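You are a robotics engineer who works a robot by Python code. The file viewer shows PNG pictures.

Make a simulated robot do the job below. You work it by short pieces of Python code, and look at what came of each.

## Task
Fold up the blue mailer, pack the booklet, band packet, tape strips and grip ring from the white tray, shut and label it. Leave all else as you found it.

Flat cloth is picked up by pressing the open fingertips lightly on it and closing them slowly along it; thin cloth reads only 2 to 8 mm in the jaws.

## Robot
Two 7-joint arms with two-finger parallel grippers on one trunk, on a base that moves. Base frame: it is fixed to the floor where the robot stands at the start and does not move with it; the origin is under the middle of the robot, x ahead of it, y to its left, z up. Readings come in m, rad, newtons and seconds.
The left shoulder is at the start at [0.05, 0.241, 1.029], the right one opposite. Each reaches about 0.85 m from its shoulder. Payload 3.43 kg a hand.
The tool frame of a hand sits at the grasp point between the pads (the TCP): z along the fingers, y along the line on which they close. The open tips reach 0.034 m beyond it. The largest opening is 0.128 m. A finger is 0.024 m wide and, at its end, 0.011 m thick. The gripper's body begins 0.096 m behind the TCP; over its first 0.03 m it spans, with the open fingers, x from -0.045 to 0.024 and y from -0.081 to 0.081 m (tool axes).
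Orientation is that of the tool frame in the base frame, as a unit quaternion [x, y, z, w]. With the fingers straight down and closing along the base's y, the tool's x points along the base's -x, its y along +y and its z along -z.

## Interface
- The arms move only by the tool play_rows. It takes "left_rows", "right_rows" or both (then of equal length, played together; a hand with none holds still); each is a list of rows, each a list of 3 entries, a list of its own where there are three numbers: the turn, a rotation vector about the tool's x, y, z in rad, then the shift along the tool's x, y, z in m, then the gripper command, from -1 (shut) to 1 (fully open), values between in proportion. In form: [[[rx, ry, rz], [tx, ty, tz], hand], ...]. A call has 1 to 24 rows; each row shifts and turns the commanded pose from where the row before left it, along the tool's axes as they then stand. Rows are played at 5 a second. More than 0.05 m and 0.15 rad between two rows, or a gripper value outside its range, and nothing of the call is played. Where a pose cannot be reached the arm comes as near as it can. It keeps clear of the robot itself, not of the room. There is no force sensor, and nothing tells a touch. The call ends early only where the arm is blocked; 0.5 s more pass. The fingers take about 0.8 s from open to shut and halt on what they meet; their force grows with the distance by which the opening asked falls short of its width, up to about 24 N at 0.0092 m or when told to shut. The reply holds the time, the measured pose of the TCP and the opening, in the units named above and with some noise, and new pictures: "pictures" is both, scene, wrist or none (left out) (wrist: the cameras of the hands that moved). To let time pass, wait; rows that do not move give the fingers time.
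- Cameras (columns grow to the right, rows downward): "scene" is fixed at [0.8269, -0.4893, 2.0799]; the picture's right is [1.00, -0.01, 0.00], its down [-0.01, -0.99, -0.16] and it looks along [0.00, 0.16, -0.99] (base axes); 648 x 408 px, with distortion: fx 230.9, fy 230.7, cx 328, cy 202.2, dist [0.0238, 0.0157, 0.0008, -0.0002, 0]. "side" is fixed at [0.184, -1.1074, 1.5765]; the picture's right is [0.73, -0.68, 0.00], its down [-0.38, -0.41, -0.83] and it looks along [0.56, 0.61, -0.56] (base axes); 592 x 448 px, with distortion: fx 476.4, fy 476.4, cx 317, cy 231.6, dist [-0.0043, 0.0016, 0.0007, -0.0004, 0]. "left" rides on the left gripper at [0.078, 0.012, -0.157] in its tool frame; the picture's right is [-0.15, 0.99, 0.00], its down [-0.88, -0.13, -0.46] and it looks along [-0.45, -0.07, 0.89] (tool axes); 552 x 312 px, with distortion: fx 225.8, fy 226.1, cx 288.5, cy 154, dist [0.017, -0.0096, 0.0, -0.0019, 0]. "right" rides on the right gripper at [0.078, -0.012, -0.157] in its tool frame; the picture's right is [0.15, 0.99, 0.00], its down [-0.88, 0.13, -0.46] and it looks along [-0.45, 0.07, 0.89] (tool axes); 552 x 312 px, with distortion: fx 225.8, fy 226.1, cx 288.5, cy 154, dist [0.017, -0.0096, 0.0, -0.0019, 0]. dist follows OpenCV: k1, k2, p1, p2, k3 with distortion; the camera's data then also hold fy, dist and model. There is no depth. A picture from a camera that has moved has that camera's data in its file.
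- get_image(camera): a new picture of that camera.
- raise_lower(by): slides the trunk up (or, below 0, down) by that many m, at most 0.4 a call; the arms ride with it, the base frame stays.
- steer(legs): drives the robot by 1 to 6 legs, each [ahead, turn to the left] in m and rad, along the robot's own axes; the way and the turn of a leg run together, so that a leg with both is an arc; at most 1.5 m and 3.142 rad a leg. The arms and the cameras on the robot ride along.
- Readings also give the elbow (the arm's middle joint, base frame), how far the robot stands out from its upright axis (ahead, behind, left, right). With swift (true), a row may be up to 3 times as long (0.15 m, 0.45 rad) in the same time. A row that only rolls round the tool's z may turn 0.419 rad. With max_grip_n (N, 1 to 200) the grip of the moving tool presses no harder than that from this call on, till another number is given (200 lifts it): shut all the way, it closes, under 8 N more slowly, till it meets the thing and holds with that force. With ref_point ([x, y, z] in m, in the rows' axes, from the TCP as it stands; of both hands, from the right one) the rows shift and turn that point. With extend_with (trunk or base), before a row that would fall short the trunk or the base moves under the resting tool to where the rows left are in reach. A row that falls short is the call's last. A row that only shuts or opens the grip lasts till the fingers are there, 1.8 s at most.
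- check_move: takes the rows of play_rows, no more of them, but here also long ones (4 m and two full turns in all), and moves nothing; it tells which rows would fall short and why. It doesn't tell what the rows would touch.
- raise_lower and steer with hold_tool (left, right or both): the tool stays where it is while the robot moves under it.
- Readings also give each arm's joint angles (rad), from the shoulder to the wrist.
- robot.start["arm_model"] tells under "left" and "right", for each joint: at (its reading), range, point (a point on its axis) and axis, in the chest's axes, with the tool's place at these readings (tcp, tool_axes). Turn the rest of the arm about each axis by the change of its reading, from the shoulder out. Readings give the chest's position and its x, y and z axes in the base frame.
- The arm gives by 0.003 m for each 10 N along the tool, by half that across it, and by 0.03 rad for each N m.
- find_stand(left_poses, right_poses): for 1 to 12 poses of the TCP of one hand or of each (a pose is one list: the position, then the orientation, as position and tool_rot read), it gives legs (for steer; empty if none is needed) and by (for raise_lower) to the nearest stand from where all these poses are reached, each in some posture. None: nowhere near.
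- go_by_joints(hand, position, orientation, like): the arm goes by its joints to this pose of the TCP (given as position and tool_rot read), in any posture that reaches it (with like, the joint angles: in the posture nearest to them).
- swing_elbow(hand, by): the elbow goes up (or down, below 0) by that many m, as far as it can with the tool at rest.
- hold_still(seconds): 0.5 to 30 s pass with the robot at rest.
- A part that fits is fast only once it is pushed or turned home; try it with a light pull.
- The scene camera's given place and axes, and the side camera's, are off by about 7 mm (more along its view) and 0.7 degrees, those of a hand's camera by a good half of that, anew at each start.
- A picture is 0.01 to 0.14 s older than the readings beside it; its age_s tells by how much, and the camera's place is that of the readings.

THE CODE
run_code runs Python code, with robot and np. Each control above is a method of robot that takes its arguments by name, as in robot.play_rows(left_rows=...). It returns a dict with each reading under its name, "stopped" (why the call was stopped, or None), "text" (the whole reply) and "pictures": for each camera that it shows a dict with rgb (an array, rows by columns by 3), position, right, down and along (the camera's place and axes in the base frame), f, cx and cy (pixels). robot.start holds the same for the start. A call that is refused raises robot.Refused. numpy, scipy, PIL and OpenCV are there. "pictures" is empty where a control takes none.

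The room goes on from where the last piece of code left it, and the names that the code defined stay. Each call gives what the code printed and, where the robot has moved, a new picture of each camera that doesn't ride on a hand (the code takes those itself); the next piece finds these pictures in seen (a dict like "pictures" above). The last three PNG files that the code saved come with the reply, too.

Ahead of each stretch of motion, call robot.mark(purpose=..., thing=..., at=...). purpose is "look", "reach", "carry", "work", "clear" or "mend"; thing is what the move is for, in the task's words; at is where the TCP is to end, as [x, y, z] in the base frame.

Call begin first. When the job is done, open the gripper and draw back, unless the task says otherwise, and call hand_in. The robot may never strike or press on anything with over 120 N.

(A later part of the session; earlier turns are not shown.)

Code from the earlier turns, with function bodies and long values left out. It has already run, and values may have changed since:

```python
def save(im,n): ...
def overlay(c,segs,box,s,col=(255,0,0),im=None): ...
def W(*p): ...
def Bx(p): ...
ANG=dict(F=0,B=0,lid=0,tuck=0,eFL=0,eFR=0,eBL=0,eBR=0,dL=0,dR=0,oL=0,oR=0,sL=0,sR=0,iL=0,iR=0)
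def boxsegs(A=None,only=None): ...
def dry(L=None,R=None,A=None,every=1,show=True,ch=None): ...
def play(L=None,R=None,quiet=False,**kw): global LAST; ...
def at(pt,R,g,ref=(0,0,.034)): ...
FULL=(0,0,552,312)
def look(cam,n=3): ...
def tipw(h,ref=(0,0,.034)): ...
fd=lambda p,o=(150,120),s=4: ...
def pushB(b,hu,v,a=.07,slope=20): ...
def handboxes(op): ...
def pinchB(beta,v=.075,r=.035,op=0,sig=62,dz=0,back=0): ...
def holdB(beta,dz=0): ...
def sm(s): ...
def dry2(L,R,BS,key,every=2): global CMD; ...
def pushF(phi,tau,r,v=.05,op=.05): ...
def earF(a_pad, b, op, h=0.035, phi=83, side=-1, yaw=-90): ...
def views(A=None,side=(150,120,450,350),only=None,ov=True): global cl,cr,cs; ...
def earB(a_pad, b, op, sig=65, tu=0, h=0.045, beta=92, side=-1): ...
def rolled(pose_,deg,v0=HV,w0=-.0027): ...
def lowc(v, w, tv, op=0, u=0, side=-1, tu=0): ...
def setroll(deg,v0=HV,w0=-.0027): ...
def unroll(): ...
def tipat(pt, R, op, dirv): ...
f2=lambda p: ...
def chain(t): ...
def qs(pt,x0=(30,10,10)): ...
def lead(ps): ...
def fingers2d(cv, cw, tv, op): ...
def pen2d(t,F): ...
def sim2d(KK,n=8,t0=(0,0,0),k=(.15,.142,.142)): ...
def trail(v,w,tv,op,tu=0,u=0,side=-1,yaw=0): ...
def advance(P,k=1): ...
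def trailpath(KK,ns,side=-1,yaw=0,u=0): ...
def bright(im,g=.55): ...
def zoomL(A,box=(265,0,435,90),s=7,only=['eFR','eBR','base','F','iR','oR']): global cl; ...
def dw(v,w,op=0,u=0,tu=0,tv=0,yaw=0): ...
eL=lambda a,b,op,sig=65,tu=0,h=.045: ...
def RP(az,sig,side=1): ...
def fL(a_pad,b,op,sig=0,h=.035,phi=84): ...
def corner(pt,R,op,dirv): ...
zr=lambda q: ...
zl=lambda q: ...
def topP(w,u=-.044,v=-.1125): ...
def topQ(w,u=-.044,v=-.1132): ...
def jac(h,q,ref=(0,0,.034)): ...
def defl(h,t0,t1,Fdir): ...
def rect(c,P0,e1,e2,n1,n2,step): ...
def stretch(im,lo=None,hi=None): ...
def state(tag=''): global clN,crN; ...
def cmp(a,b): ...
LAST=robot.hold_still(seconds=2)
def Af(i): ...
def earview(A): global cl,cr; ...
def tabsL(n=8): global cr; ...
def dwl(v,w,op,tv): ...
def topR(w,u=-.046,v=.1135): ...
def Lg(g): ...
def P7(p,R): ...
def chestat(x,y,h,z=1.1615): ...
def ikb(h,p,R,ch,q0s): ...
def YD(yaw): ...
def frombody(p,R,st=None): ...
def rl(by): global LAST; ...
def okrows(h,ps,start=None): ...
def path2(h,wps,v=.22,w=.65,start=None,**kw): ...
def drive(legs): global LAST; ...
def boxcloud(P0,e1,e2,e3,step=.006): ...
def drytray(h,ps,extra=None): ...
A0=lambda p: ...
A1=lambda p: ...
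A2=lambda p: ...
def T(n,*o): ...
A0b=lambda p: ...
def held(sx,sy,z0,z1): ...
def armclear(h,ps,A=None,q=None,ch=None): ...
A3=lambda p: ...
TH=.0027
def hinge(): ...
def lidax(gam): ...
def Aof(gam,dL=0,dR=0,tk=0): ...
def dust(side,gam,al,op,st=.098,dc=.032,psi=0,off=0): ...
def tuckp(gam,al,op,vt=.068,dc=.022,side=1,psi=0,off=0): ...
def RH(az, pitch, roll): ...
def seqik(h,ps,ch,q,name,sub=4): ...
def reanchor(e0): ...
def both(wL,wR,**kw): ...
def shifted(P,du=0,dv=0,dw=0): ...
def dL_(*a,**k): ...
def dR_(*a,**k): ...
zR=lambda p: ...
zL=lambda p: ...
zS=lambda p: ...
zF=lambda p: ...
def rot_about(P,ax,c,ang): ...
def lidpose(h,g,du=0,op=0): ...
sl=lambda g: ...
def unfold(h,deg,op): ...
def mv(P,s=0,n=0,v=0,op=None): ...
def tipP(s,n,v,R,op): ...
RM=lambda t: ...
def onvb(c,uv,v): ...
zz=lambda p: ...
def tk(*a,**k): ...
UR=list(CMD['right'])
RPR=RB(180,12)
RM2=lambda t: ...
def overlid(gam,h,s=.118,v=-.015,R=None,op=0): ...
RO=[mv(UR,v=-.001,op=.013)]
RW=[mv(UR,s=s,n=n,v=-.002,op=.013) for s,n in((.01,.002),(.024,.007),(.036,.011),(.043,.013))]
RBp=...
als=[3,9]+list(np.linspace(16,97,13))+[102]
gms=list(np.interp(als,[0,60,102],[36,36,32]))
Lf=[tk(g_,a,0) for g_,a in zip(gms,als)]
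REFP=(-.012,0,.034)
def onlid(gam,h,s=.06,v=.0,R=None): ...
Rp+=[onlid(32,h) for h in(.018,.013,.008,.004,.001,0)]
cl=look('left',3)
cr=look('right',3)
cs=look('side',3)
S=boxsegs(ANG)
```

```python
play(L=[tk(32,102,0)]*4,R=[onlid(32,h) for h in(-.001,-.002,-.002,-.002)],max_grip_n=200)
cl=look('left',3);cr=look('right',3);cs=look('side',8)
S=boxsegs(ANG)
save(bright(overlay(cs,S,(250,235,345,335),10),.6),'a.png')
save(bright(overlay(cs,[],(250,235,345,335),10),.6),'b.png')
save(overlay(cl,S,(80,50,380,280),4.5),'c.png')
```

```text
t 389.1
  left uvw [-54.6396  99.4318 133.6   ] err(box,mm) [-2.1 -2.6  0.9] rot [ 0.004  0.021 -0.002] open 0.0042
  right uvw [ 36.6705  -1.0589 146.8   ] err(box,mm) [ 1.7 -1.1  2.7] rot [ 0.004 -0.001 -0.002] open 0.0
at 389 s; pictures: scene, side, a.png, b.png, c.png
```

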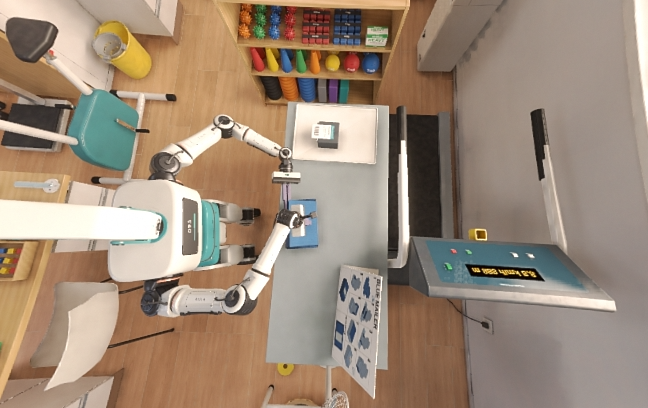

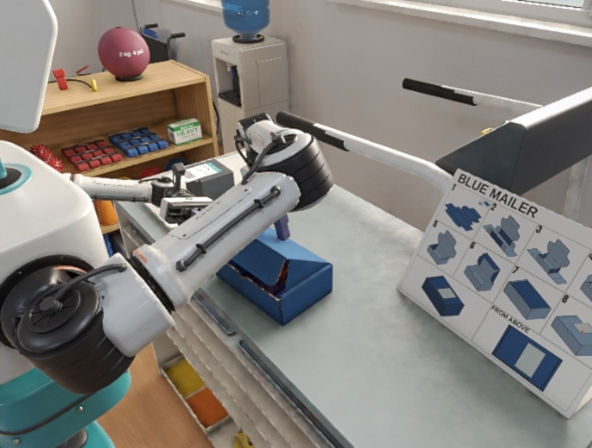

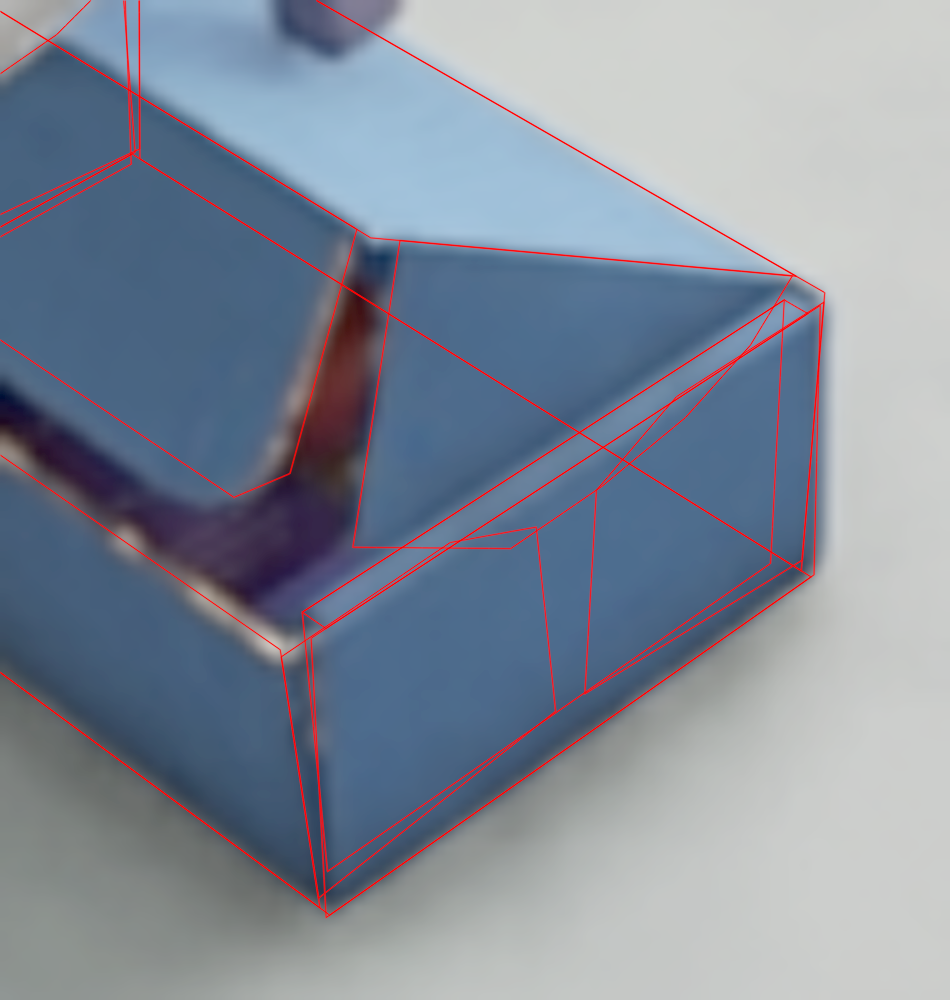

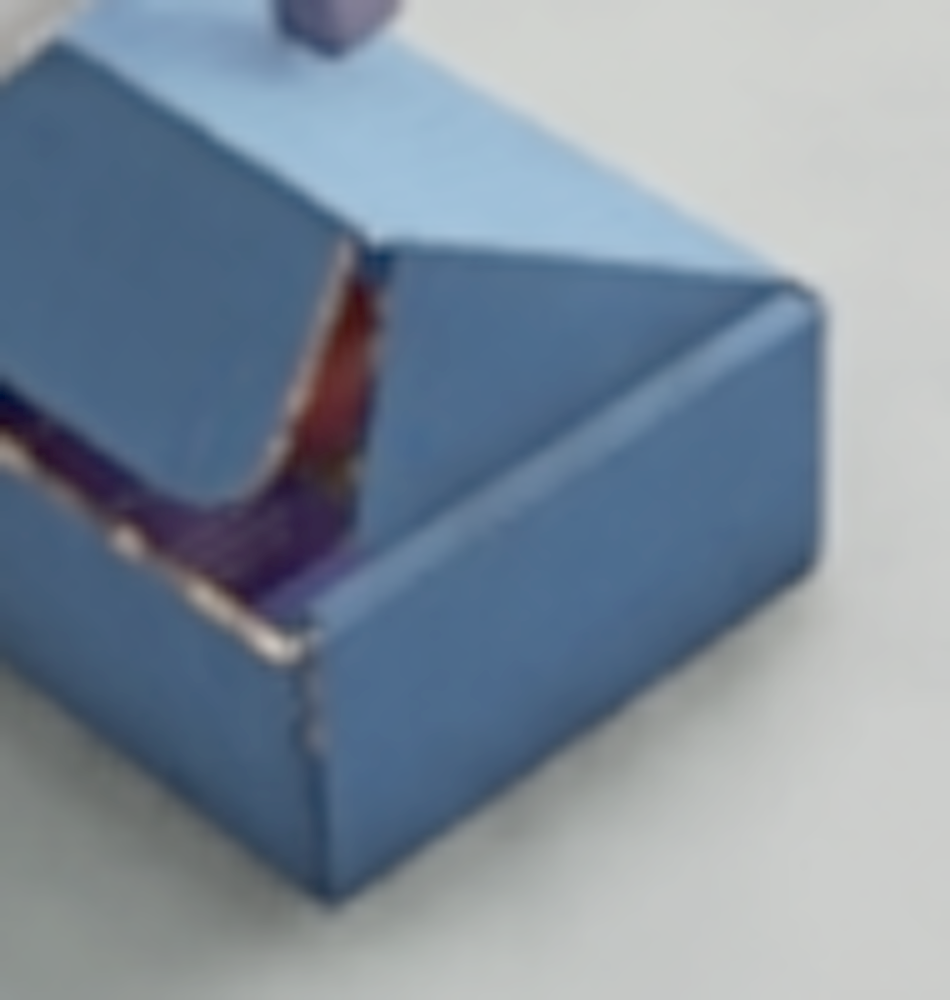

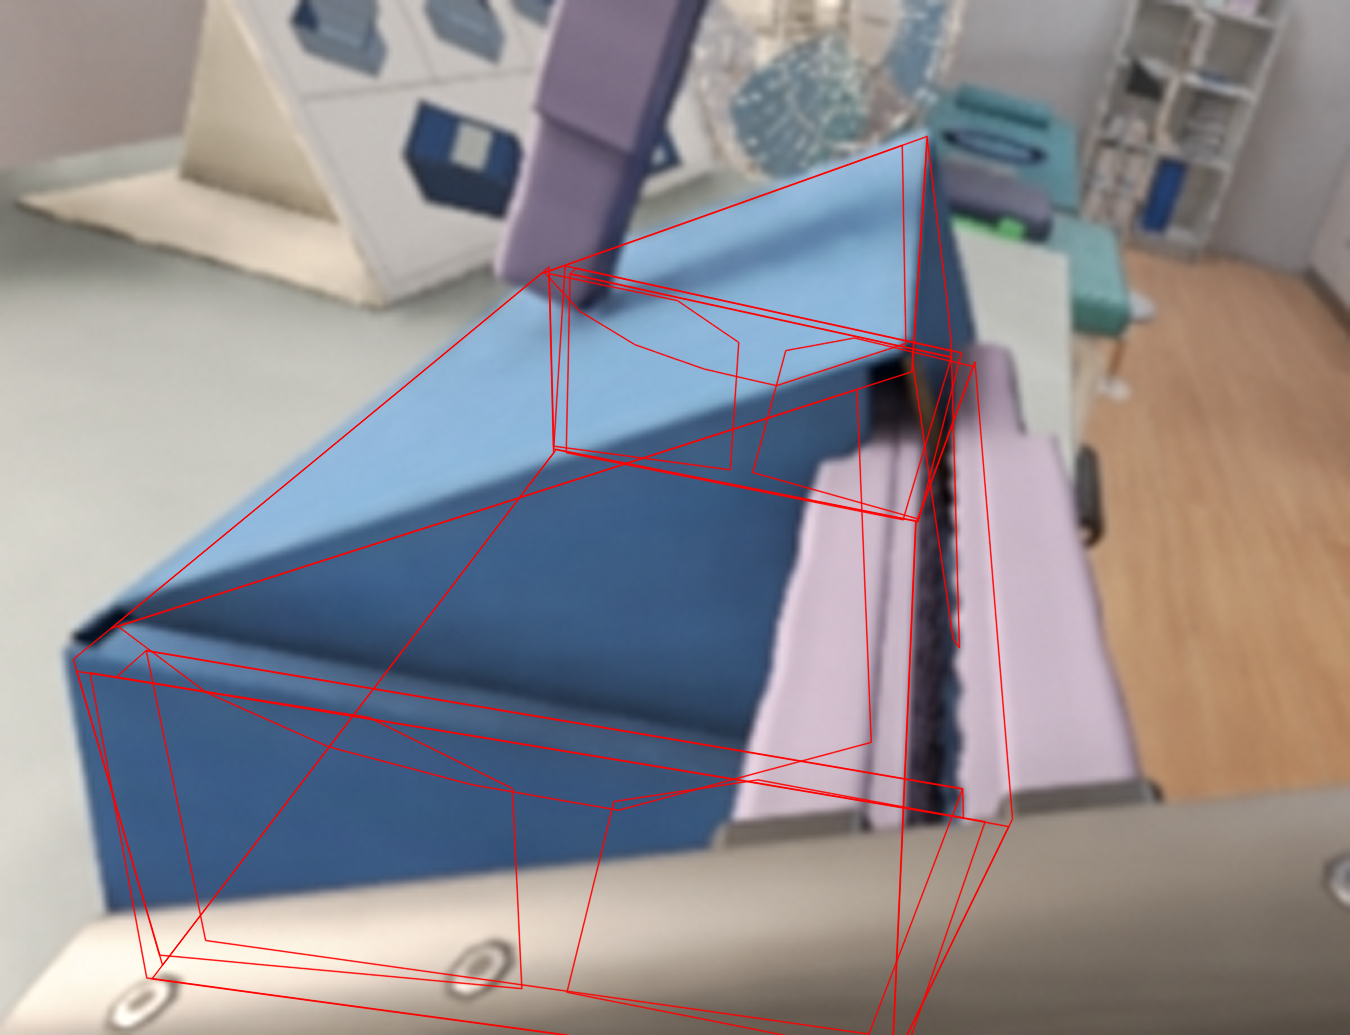

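```python
def tk2(g,a,op=0,**k): return shifted(tk(g,a,op,**k),0,0,-.002)
gs=[31,29.5,28,26.5,25.5]
play(L=[tk2(g,102.5) for g in gs],R=[onlid(g,-.002) for g in gs])
ANG.update(Aof(25.5,90,90,100))
cl=look('left',3);cs=look('side',8)
S=boxsegs(ANG)
save(bright(overlay(cs,S,(215,225,345,335),8),.6),'a.png')
save(bright(overlay(cs,[],(215,225,345,335),8),.6),'b.png')
save(overlay(cl,[],(80,50,380,280),4.5),'c.png')
```

```text
t 391.2
  left uvw [-59.7047 100.1491 117.    ] err(box,mm) [-1.7 -1.9  1.8] rot [-0.006  0.022 -0.001] open 0.0033
  right uvw [ 32.8717  -2.5248 137.8   ] err(box,mm) [ 1.4 -2.5 -0.5] rot [ 0.002 -0.001  0.   ] open 0.0
at 391 s; pictures: scene, side, a.png, b.png, c.png
```

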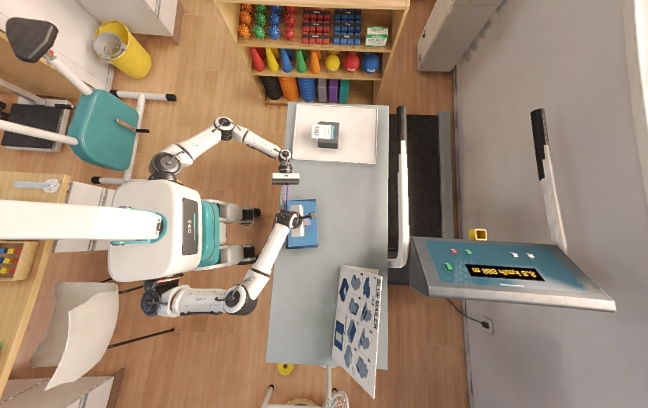

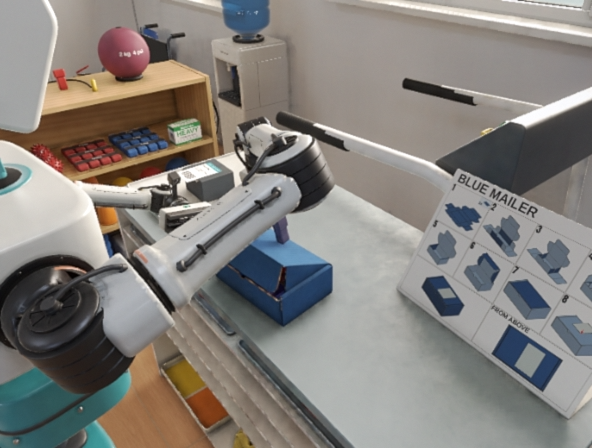

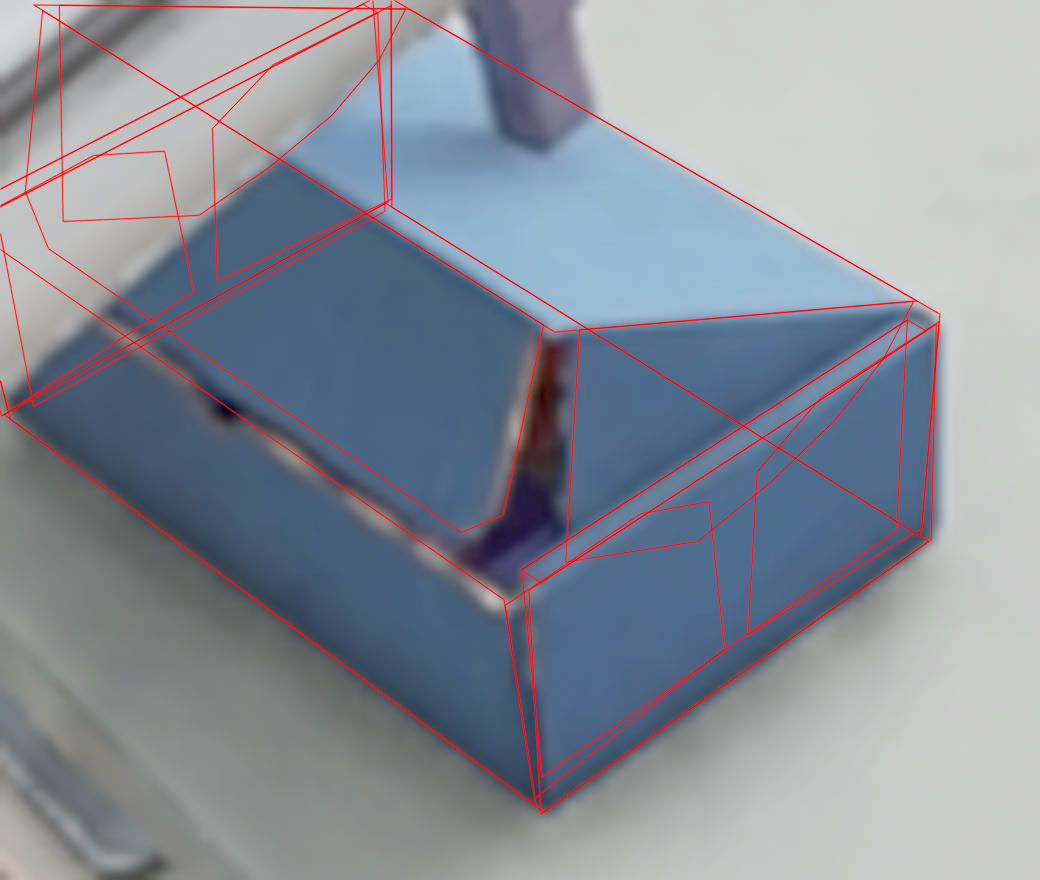

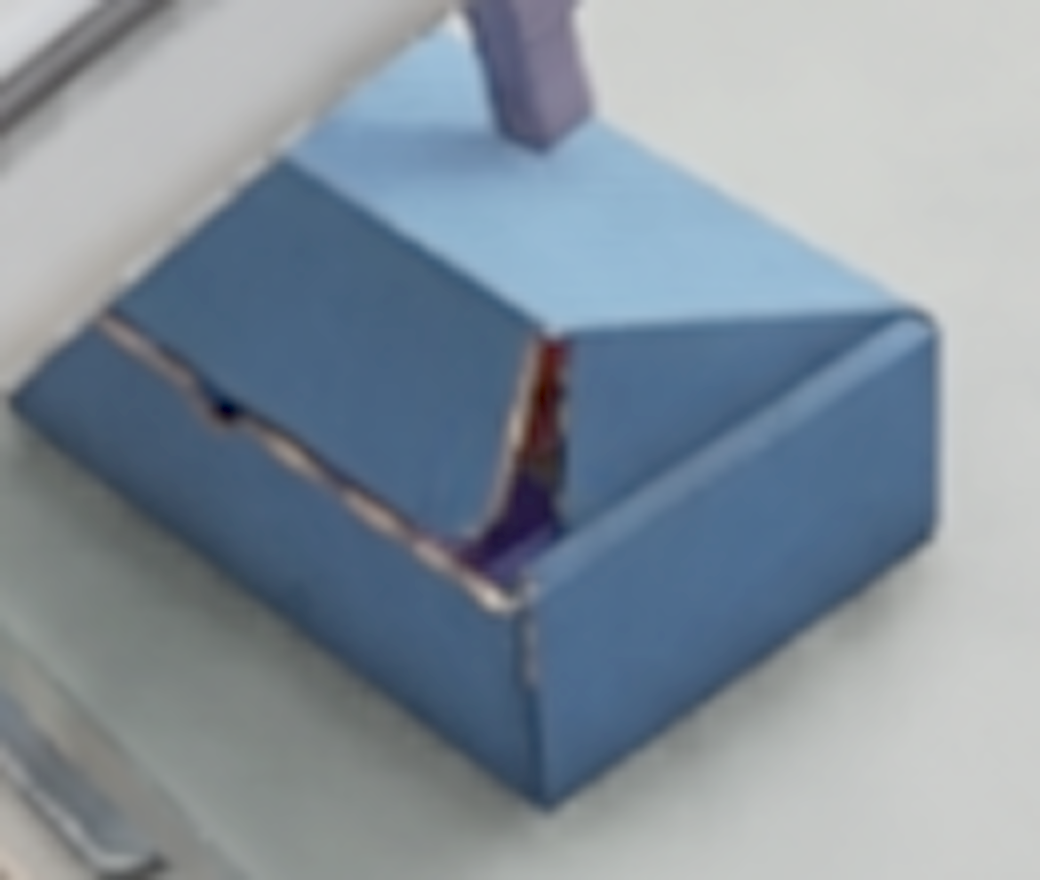

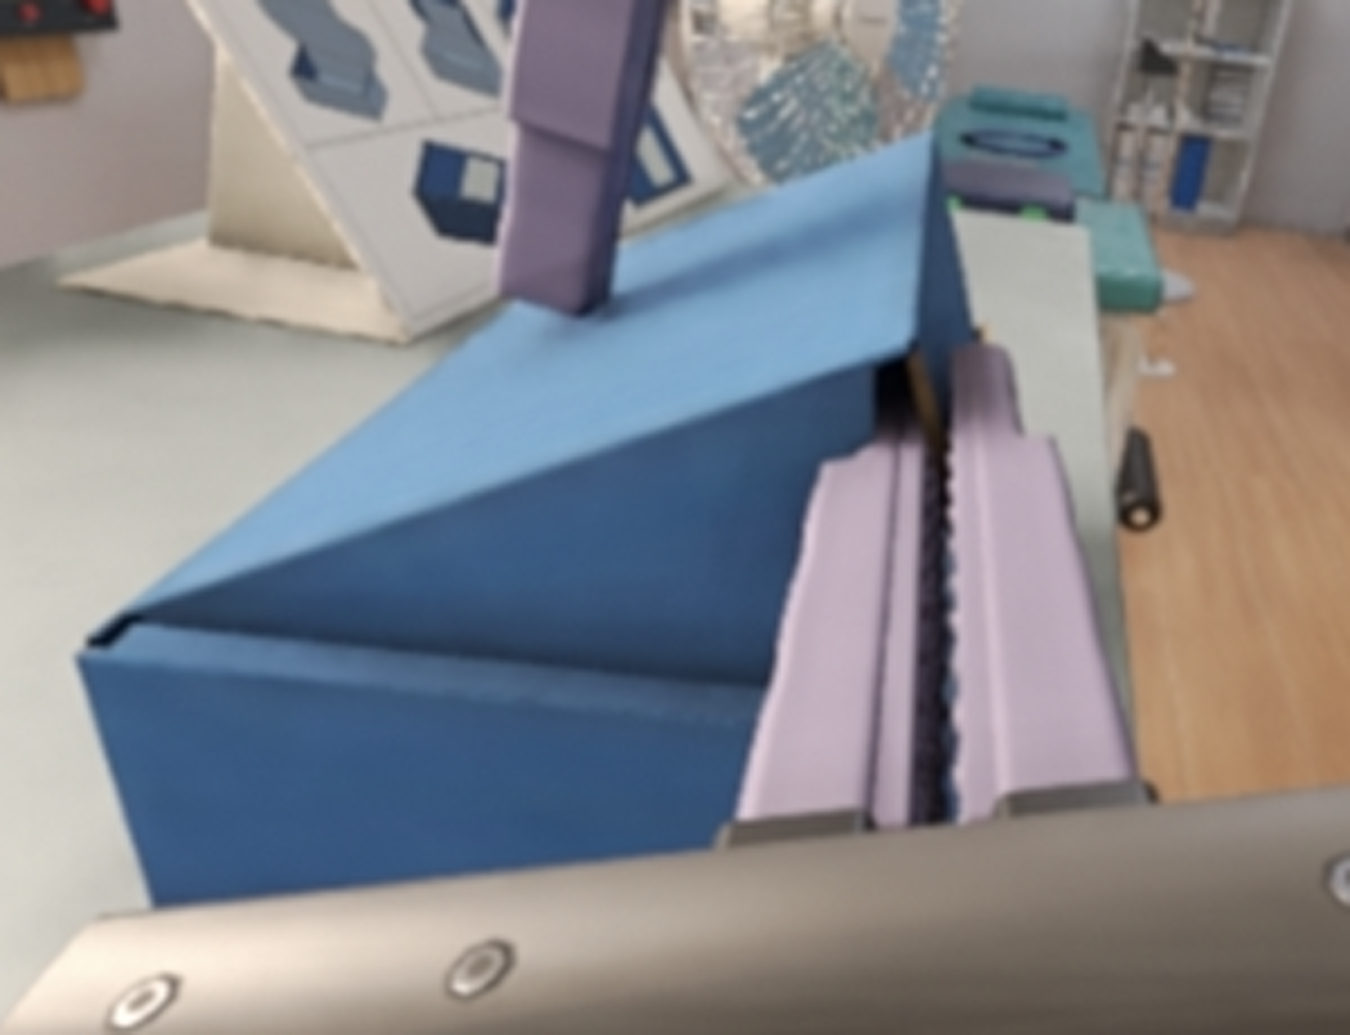

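```python
gs=[24.5,23.3,22.2]
play(L=[tk2(g,103) for g in gs],R=[onlid(g,-.003) for g in gs])
ANG.update(Aof(22.2,90,90,100))
cl=look('left',3);cs=look('side',8)
save(bright(overlay(cs,[],(215,225,345,335),8),.6),'b.png')
save(overlay(cl,[],(80,50,380,280),4.5),'c.png')
```

```text
t 392.7
  left uvw [-63.3663 102.482  107.9   ] err(box,mm) [-3.3  0.5  0.8] rot [-0.004  0.024  0.   ] open 0.0029
  right uvw [ 31.2249  -1.6204 135.6   ] err(box,mm) [ 1.3 -1.6  1.4] rot [ 0.002 -0.001  0.   ] open 0.0
at 393 s; pictures: scene, side, b.png, c.png
```

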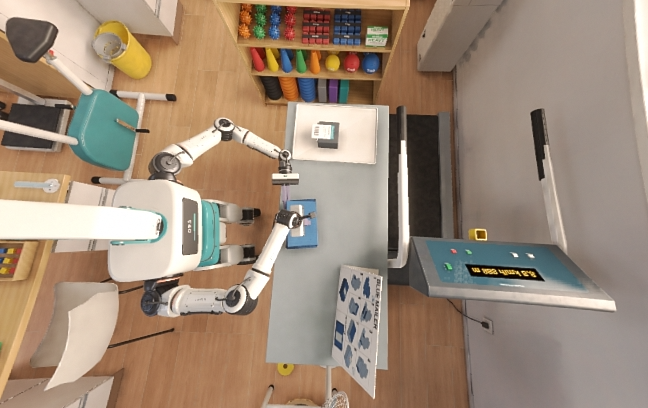

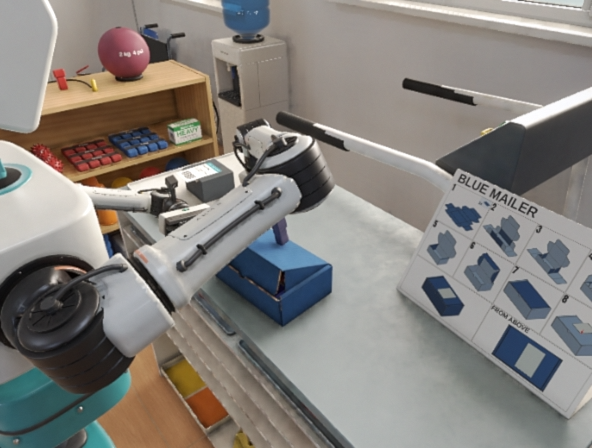

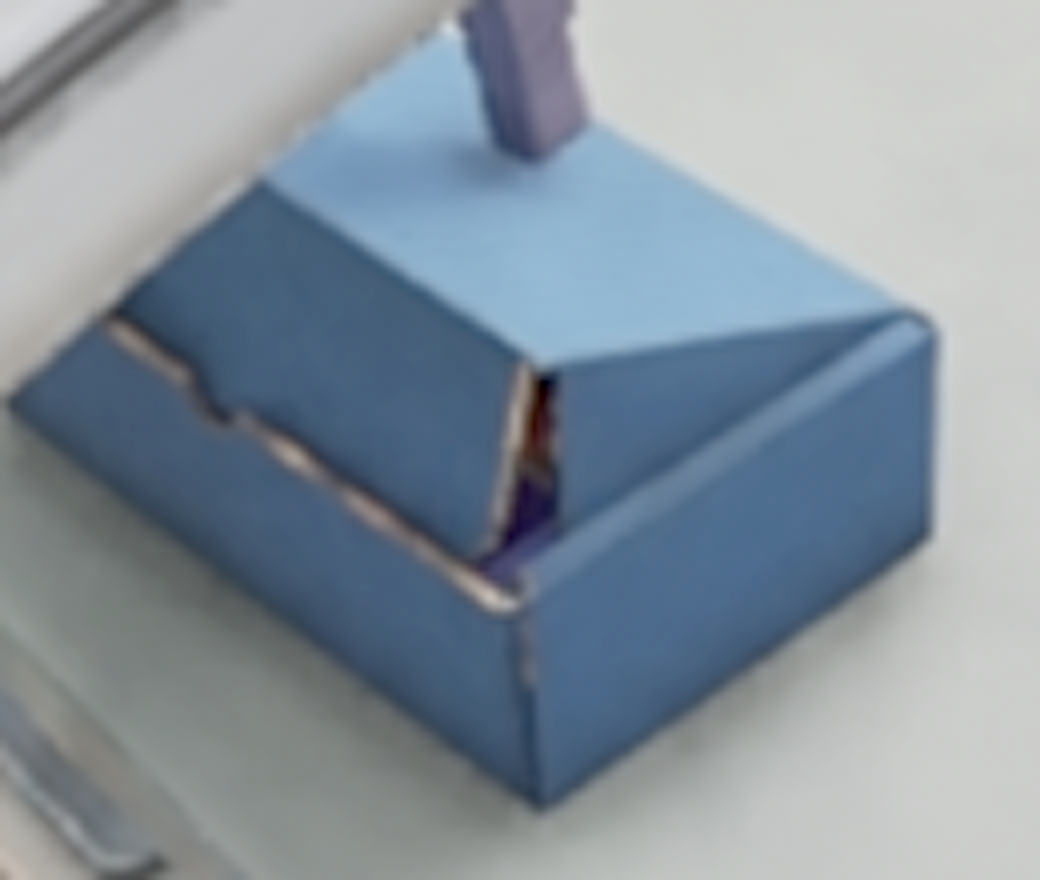

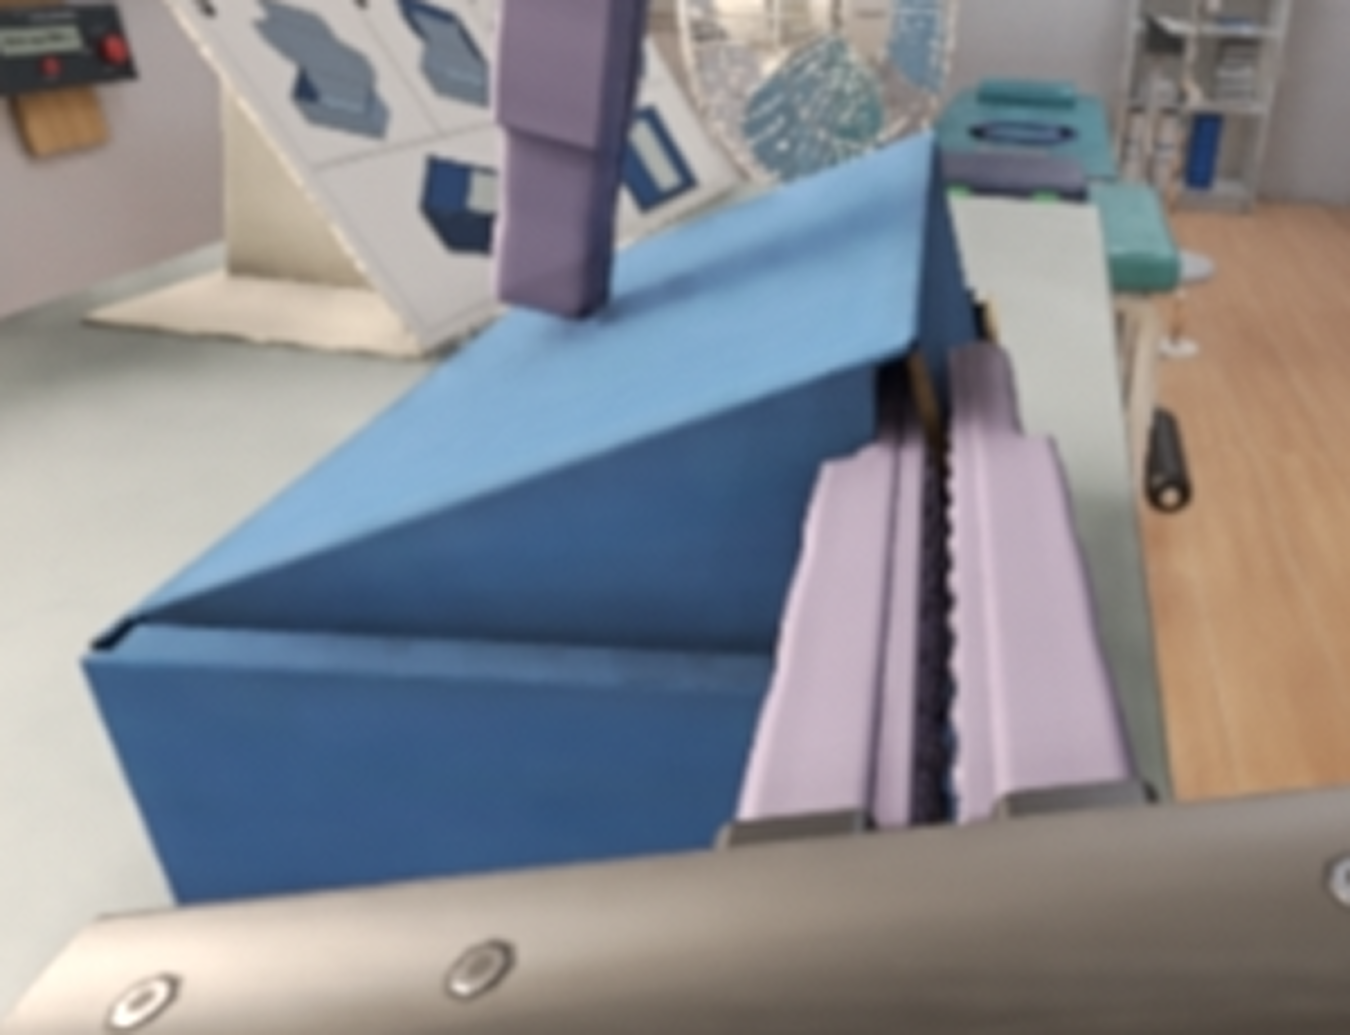

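```python
SG=[(21.3,101.5),(20.5,99),(20,97)]
play(L=[tk2(g,a) for g,a in SG],R=[onlid(g,-.003) for g,a in SG],quiet=True)
robot.mark(purpose='clear',thing='tuck flap',at=list(map(float,tk2(20,97,vt=.125)[0])))
play(L=[tk2(20,97,.009,off=-.001)])
ANG.update(Aof(20,90,90,97))
cl=look('left',3)
save(overlay(cl,[],(80,50,380,280),4.5),'c.png')
print(LAST['left_opening'])
```

```text
t 394.4
  left uvw [-66.4603 101.0722 103.8   ] err(box,mm) [-2.  -0.9  1.3] rot [-0.006  0.005 -0.   ] open 0.0085
  right uvw [ 30.5512  -1.1775 132.8   ] err(box,mm) [ 1.6 -1.2  0.7] rot [ 0.002 -0.001 -0.002] open 0.0
0.0085
at 394 s; pictures: scene, side, c.png
```

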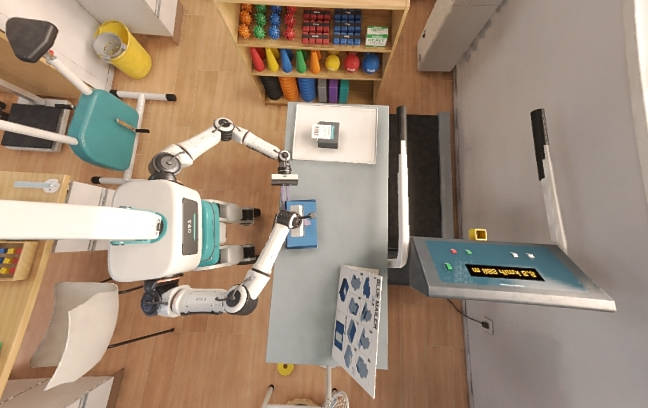

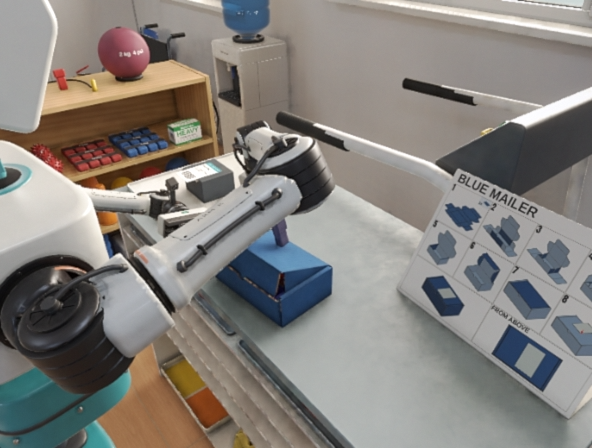

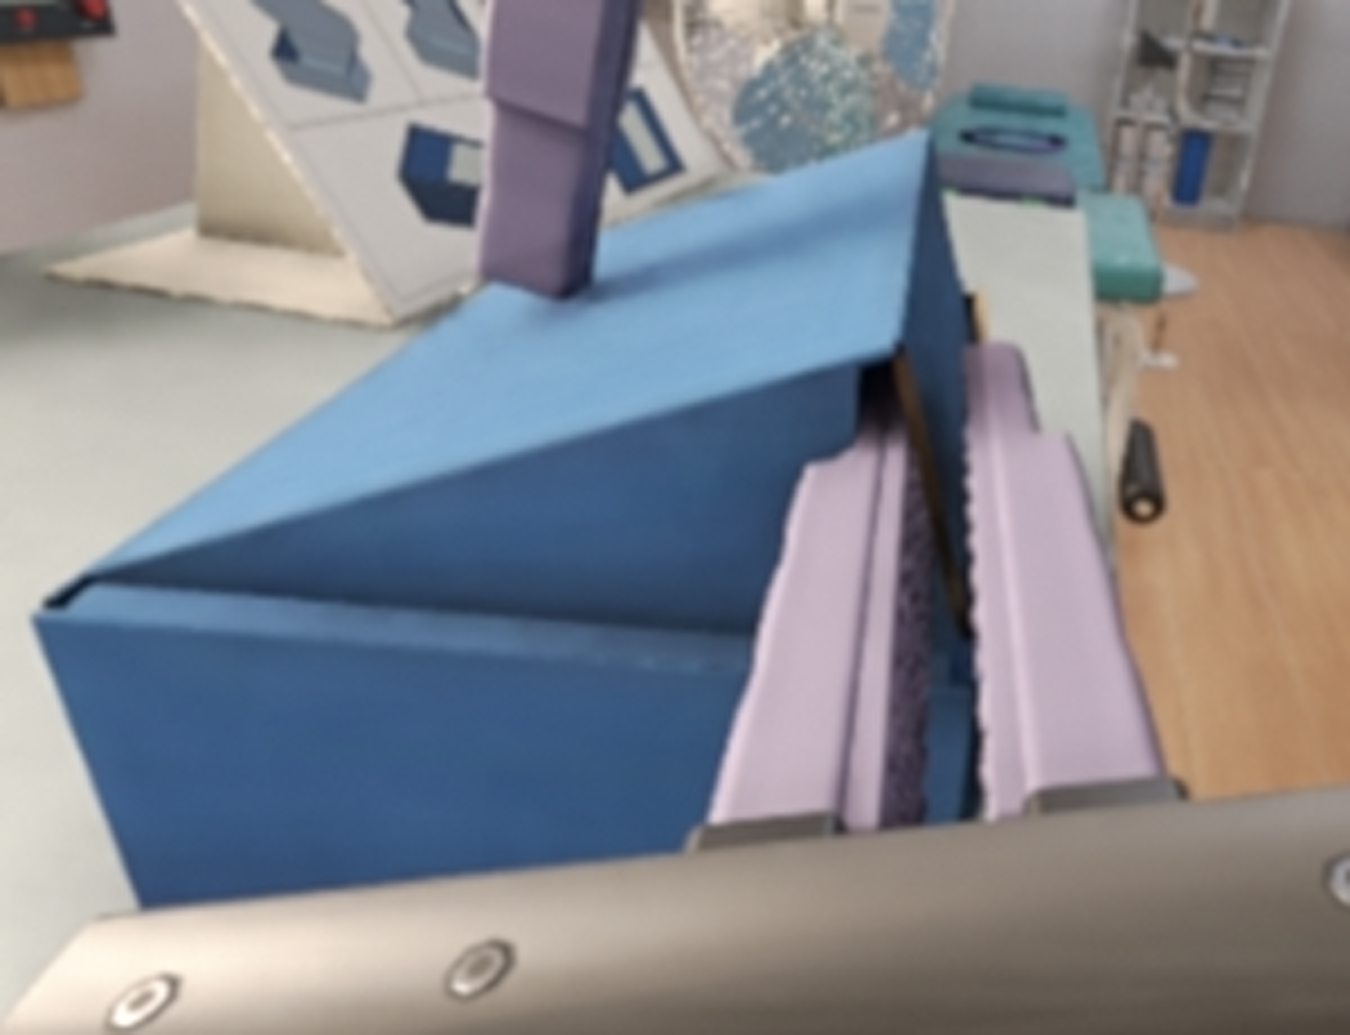

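```python
Lw=[tk2(20,a,.009,off=-.001,vt=v) for a,v in((95.5,.074),(94.5,.088),(94,.106),(94,.124),(94,.138))]
play(L=Lw,quiet=True)
Rp=[onlid(20,.003,s=.062),onlid(20,.007,s=.08),onlid(20,.007,s=.104),onlid(20,.003,s=.12)]+[onlid(g,-.001,s=.122) for g in(19,16,13,10,7,4.5,2.5)]
robot.mark(purpose='work',thing='lid of the blue mailer (press it shut)',at=list(map(float,onlid(0,-.001,s=.122)[0])))
play(R=Rp)
print(tipw('right',REFP))
ANG.update(Aof(2.5,90,90,88))
cl=look('left',3);cs=look('side',6);cr=look('right',2)
S=boxsegs(ANG)
save(np.vstack([overlay(cl,[],FULL,2),overlay(cl,S,FULL,2)]),'c.png')
save(bright(overlay(cs,[],(205,215,345,335),8),.6),'b.png')
```

```text
t 399.0
  left uvw [-68.7813 171.3538 102.5   ] err(box,mm) [-3.3 -0.6 -0.4] rot [-0.001 -0.003 -0.005] open 0.0095
  right uvw [-33.6547  -2.4755 139.8   ] err(box,mm) [ 3.7 -2.5 20.7] rot [ 0.008 -0.017 -0.003] open 0.0
[-37.7     -2.1992 103.9732]
at 399 s; pictures: scene, side, c.png, b.png
```

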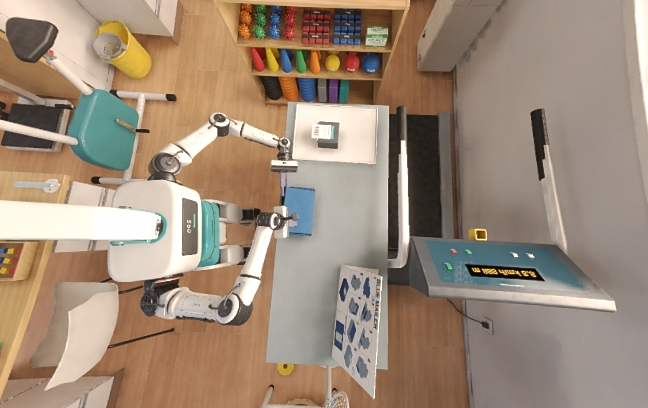

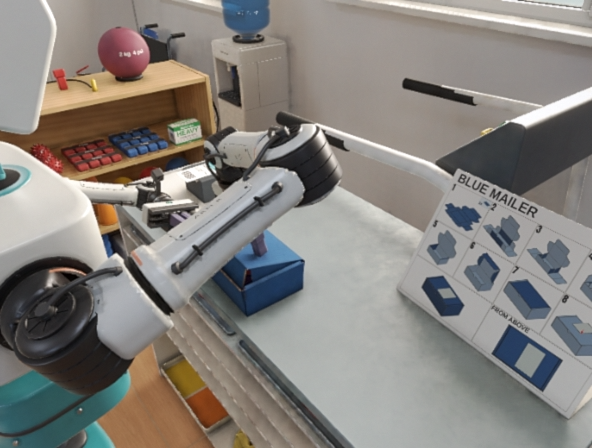

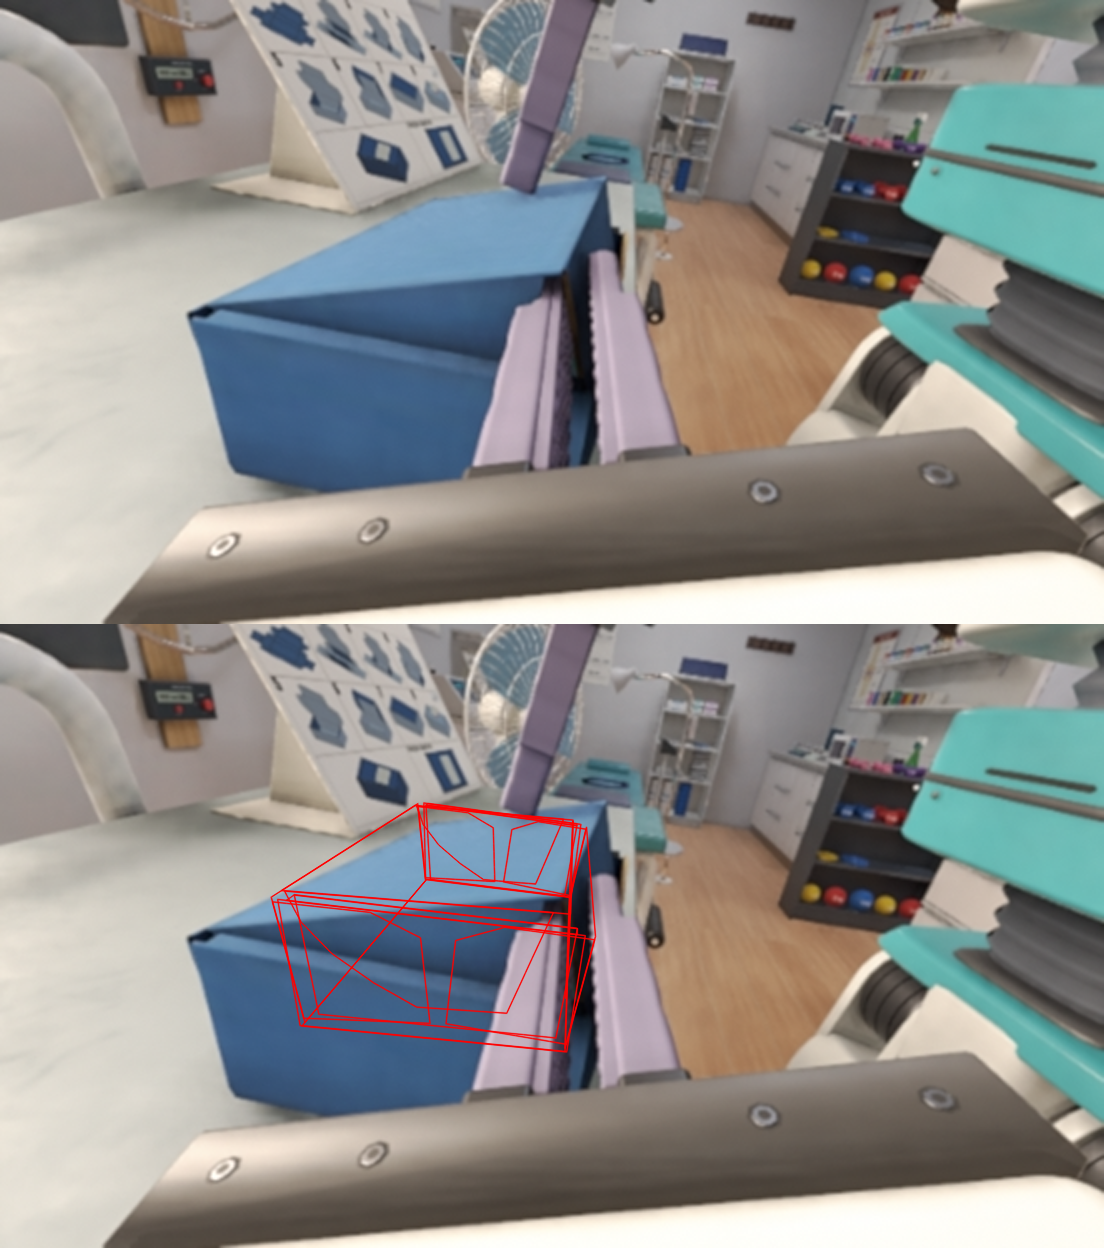

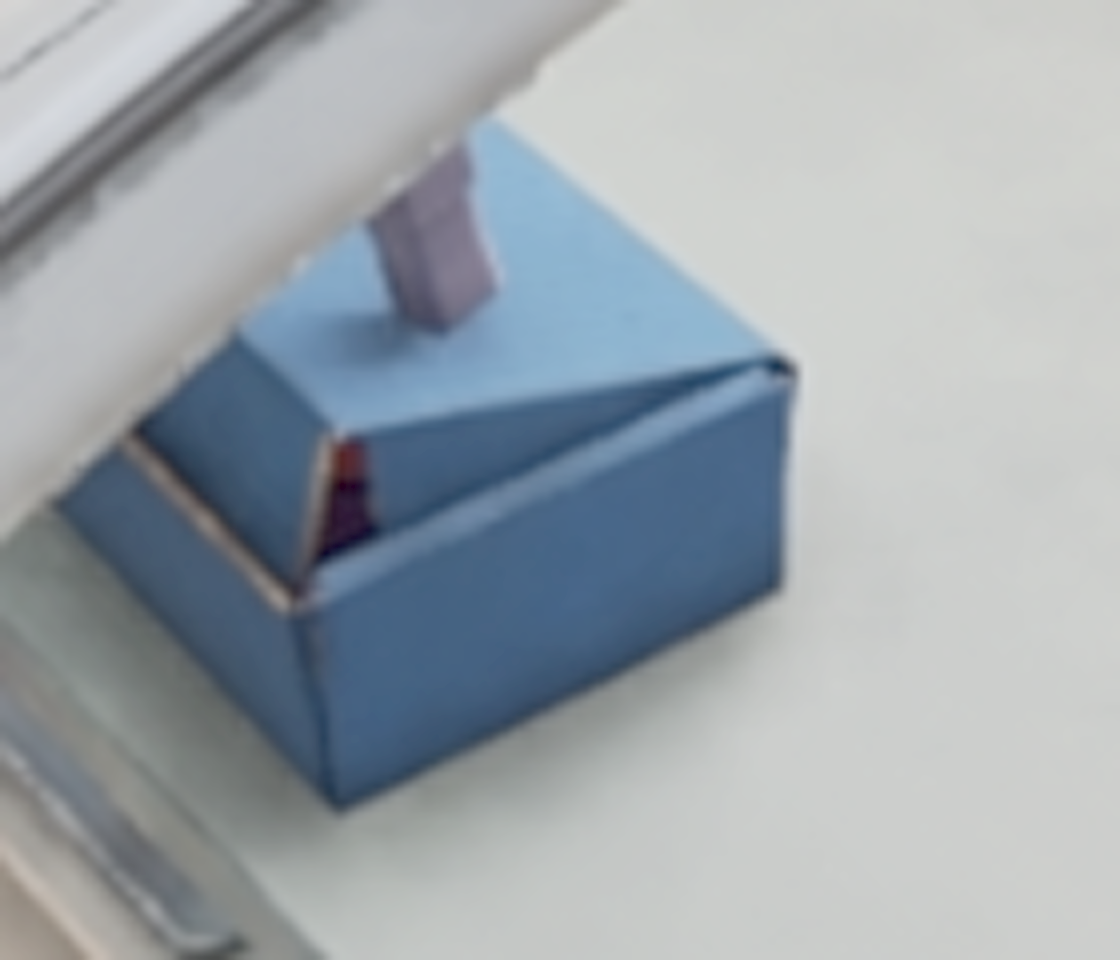

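```python
robot.mark(purpose='mend',thing='lid of the blue mailer',at=list(map(float,onlid(20,.006,s=.122)[0])))
P=onlid(2.5,-.001,s=.122)
play(R=[shifted(P,.001,0,z) for z in(.012,.026,.038,.046)])
print(tipw('right',REFP),tipw('left'))
cl=look('left',3);cs=look('side',6);cr=look('right',3)
save(overlay(cl,[],(80,60,380,270),4.5),'c.png')
save(bright(overlay(cs,[],(195,205,335,325),8),.6),'b.png')
save(overlay(cr,[],FULL,2.5),'a.png')
```

```text
t 401.1
  left uvw [-67.8456 171.8965 104.1   ] err(box,mm) [-2.3 -0.1  1.2] rot [-0.006  0.002 -0.007] open 0.0084
  right uvw [-36.8111  -1.677  163.9   ] err(box,mm) [-0.5 -1.7 -1.2] rot [0.001 0.003 0.   ] open 0.0
[-41.5829  -1.6216 128.1617] [-68.0832 137.898  104.3141]
at 401 s; pictures: scene, side, c.png, b.png, a.png
```

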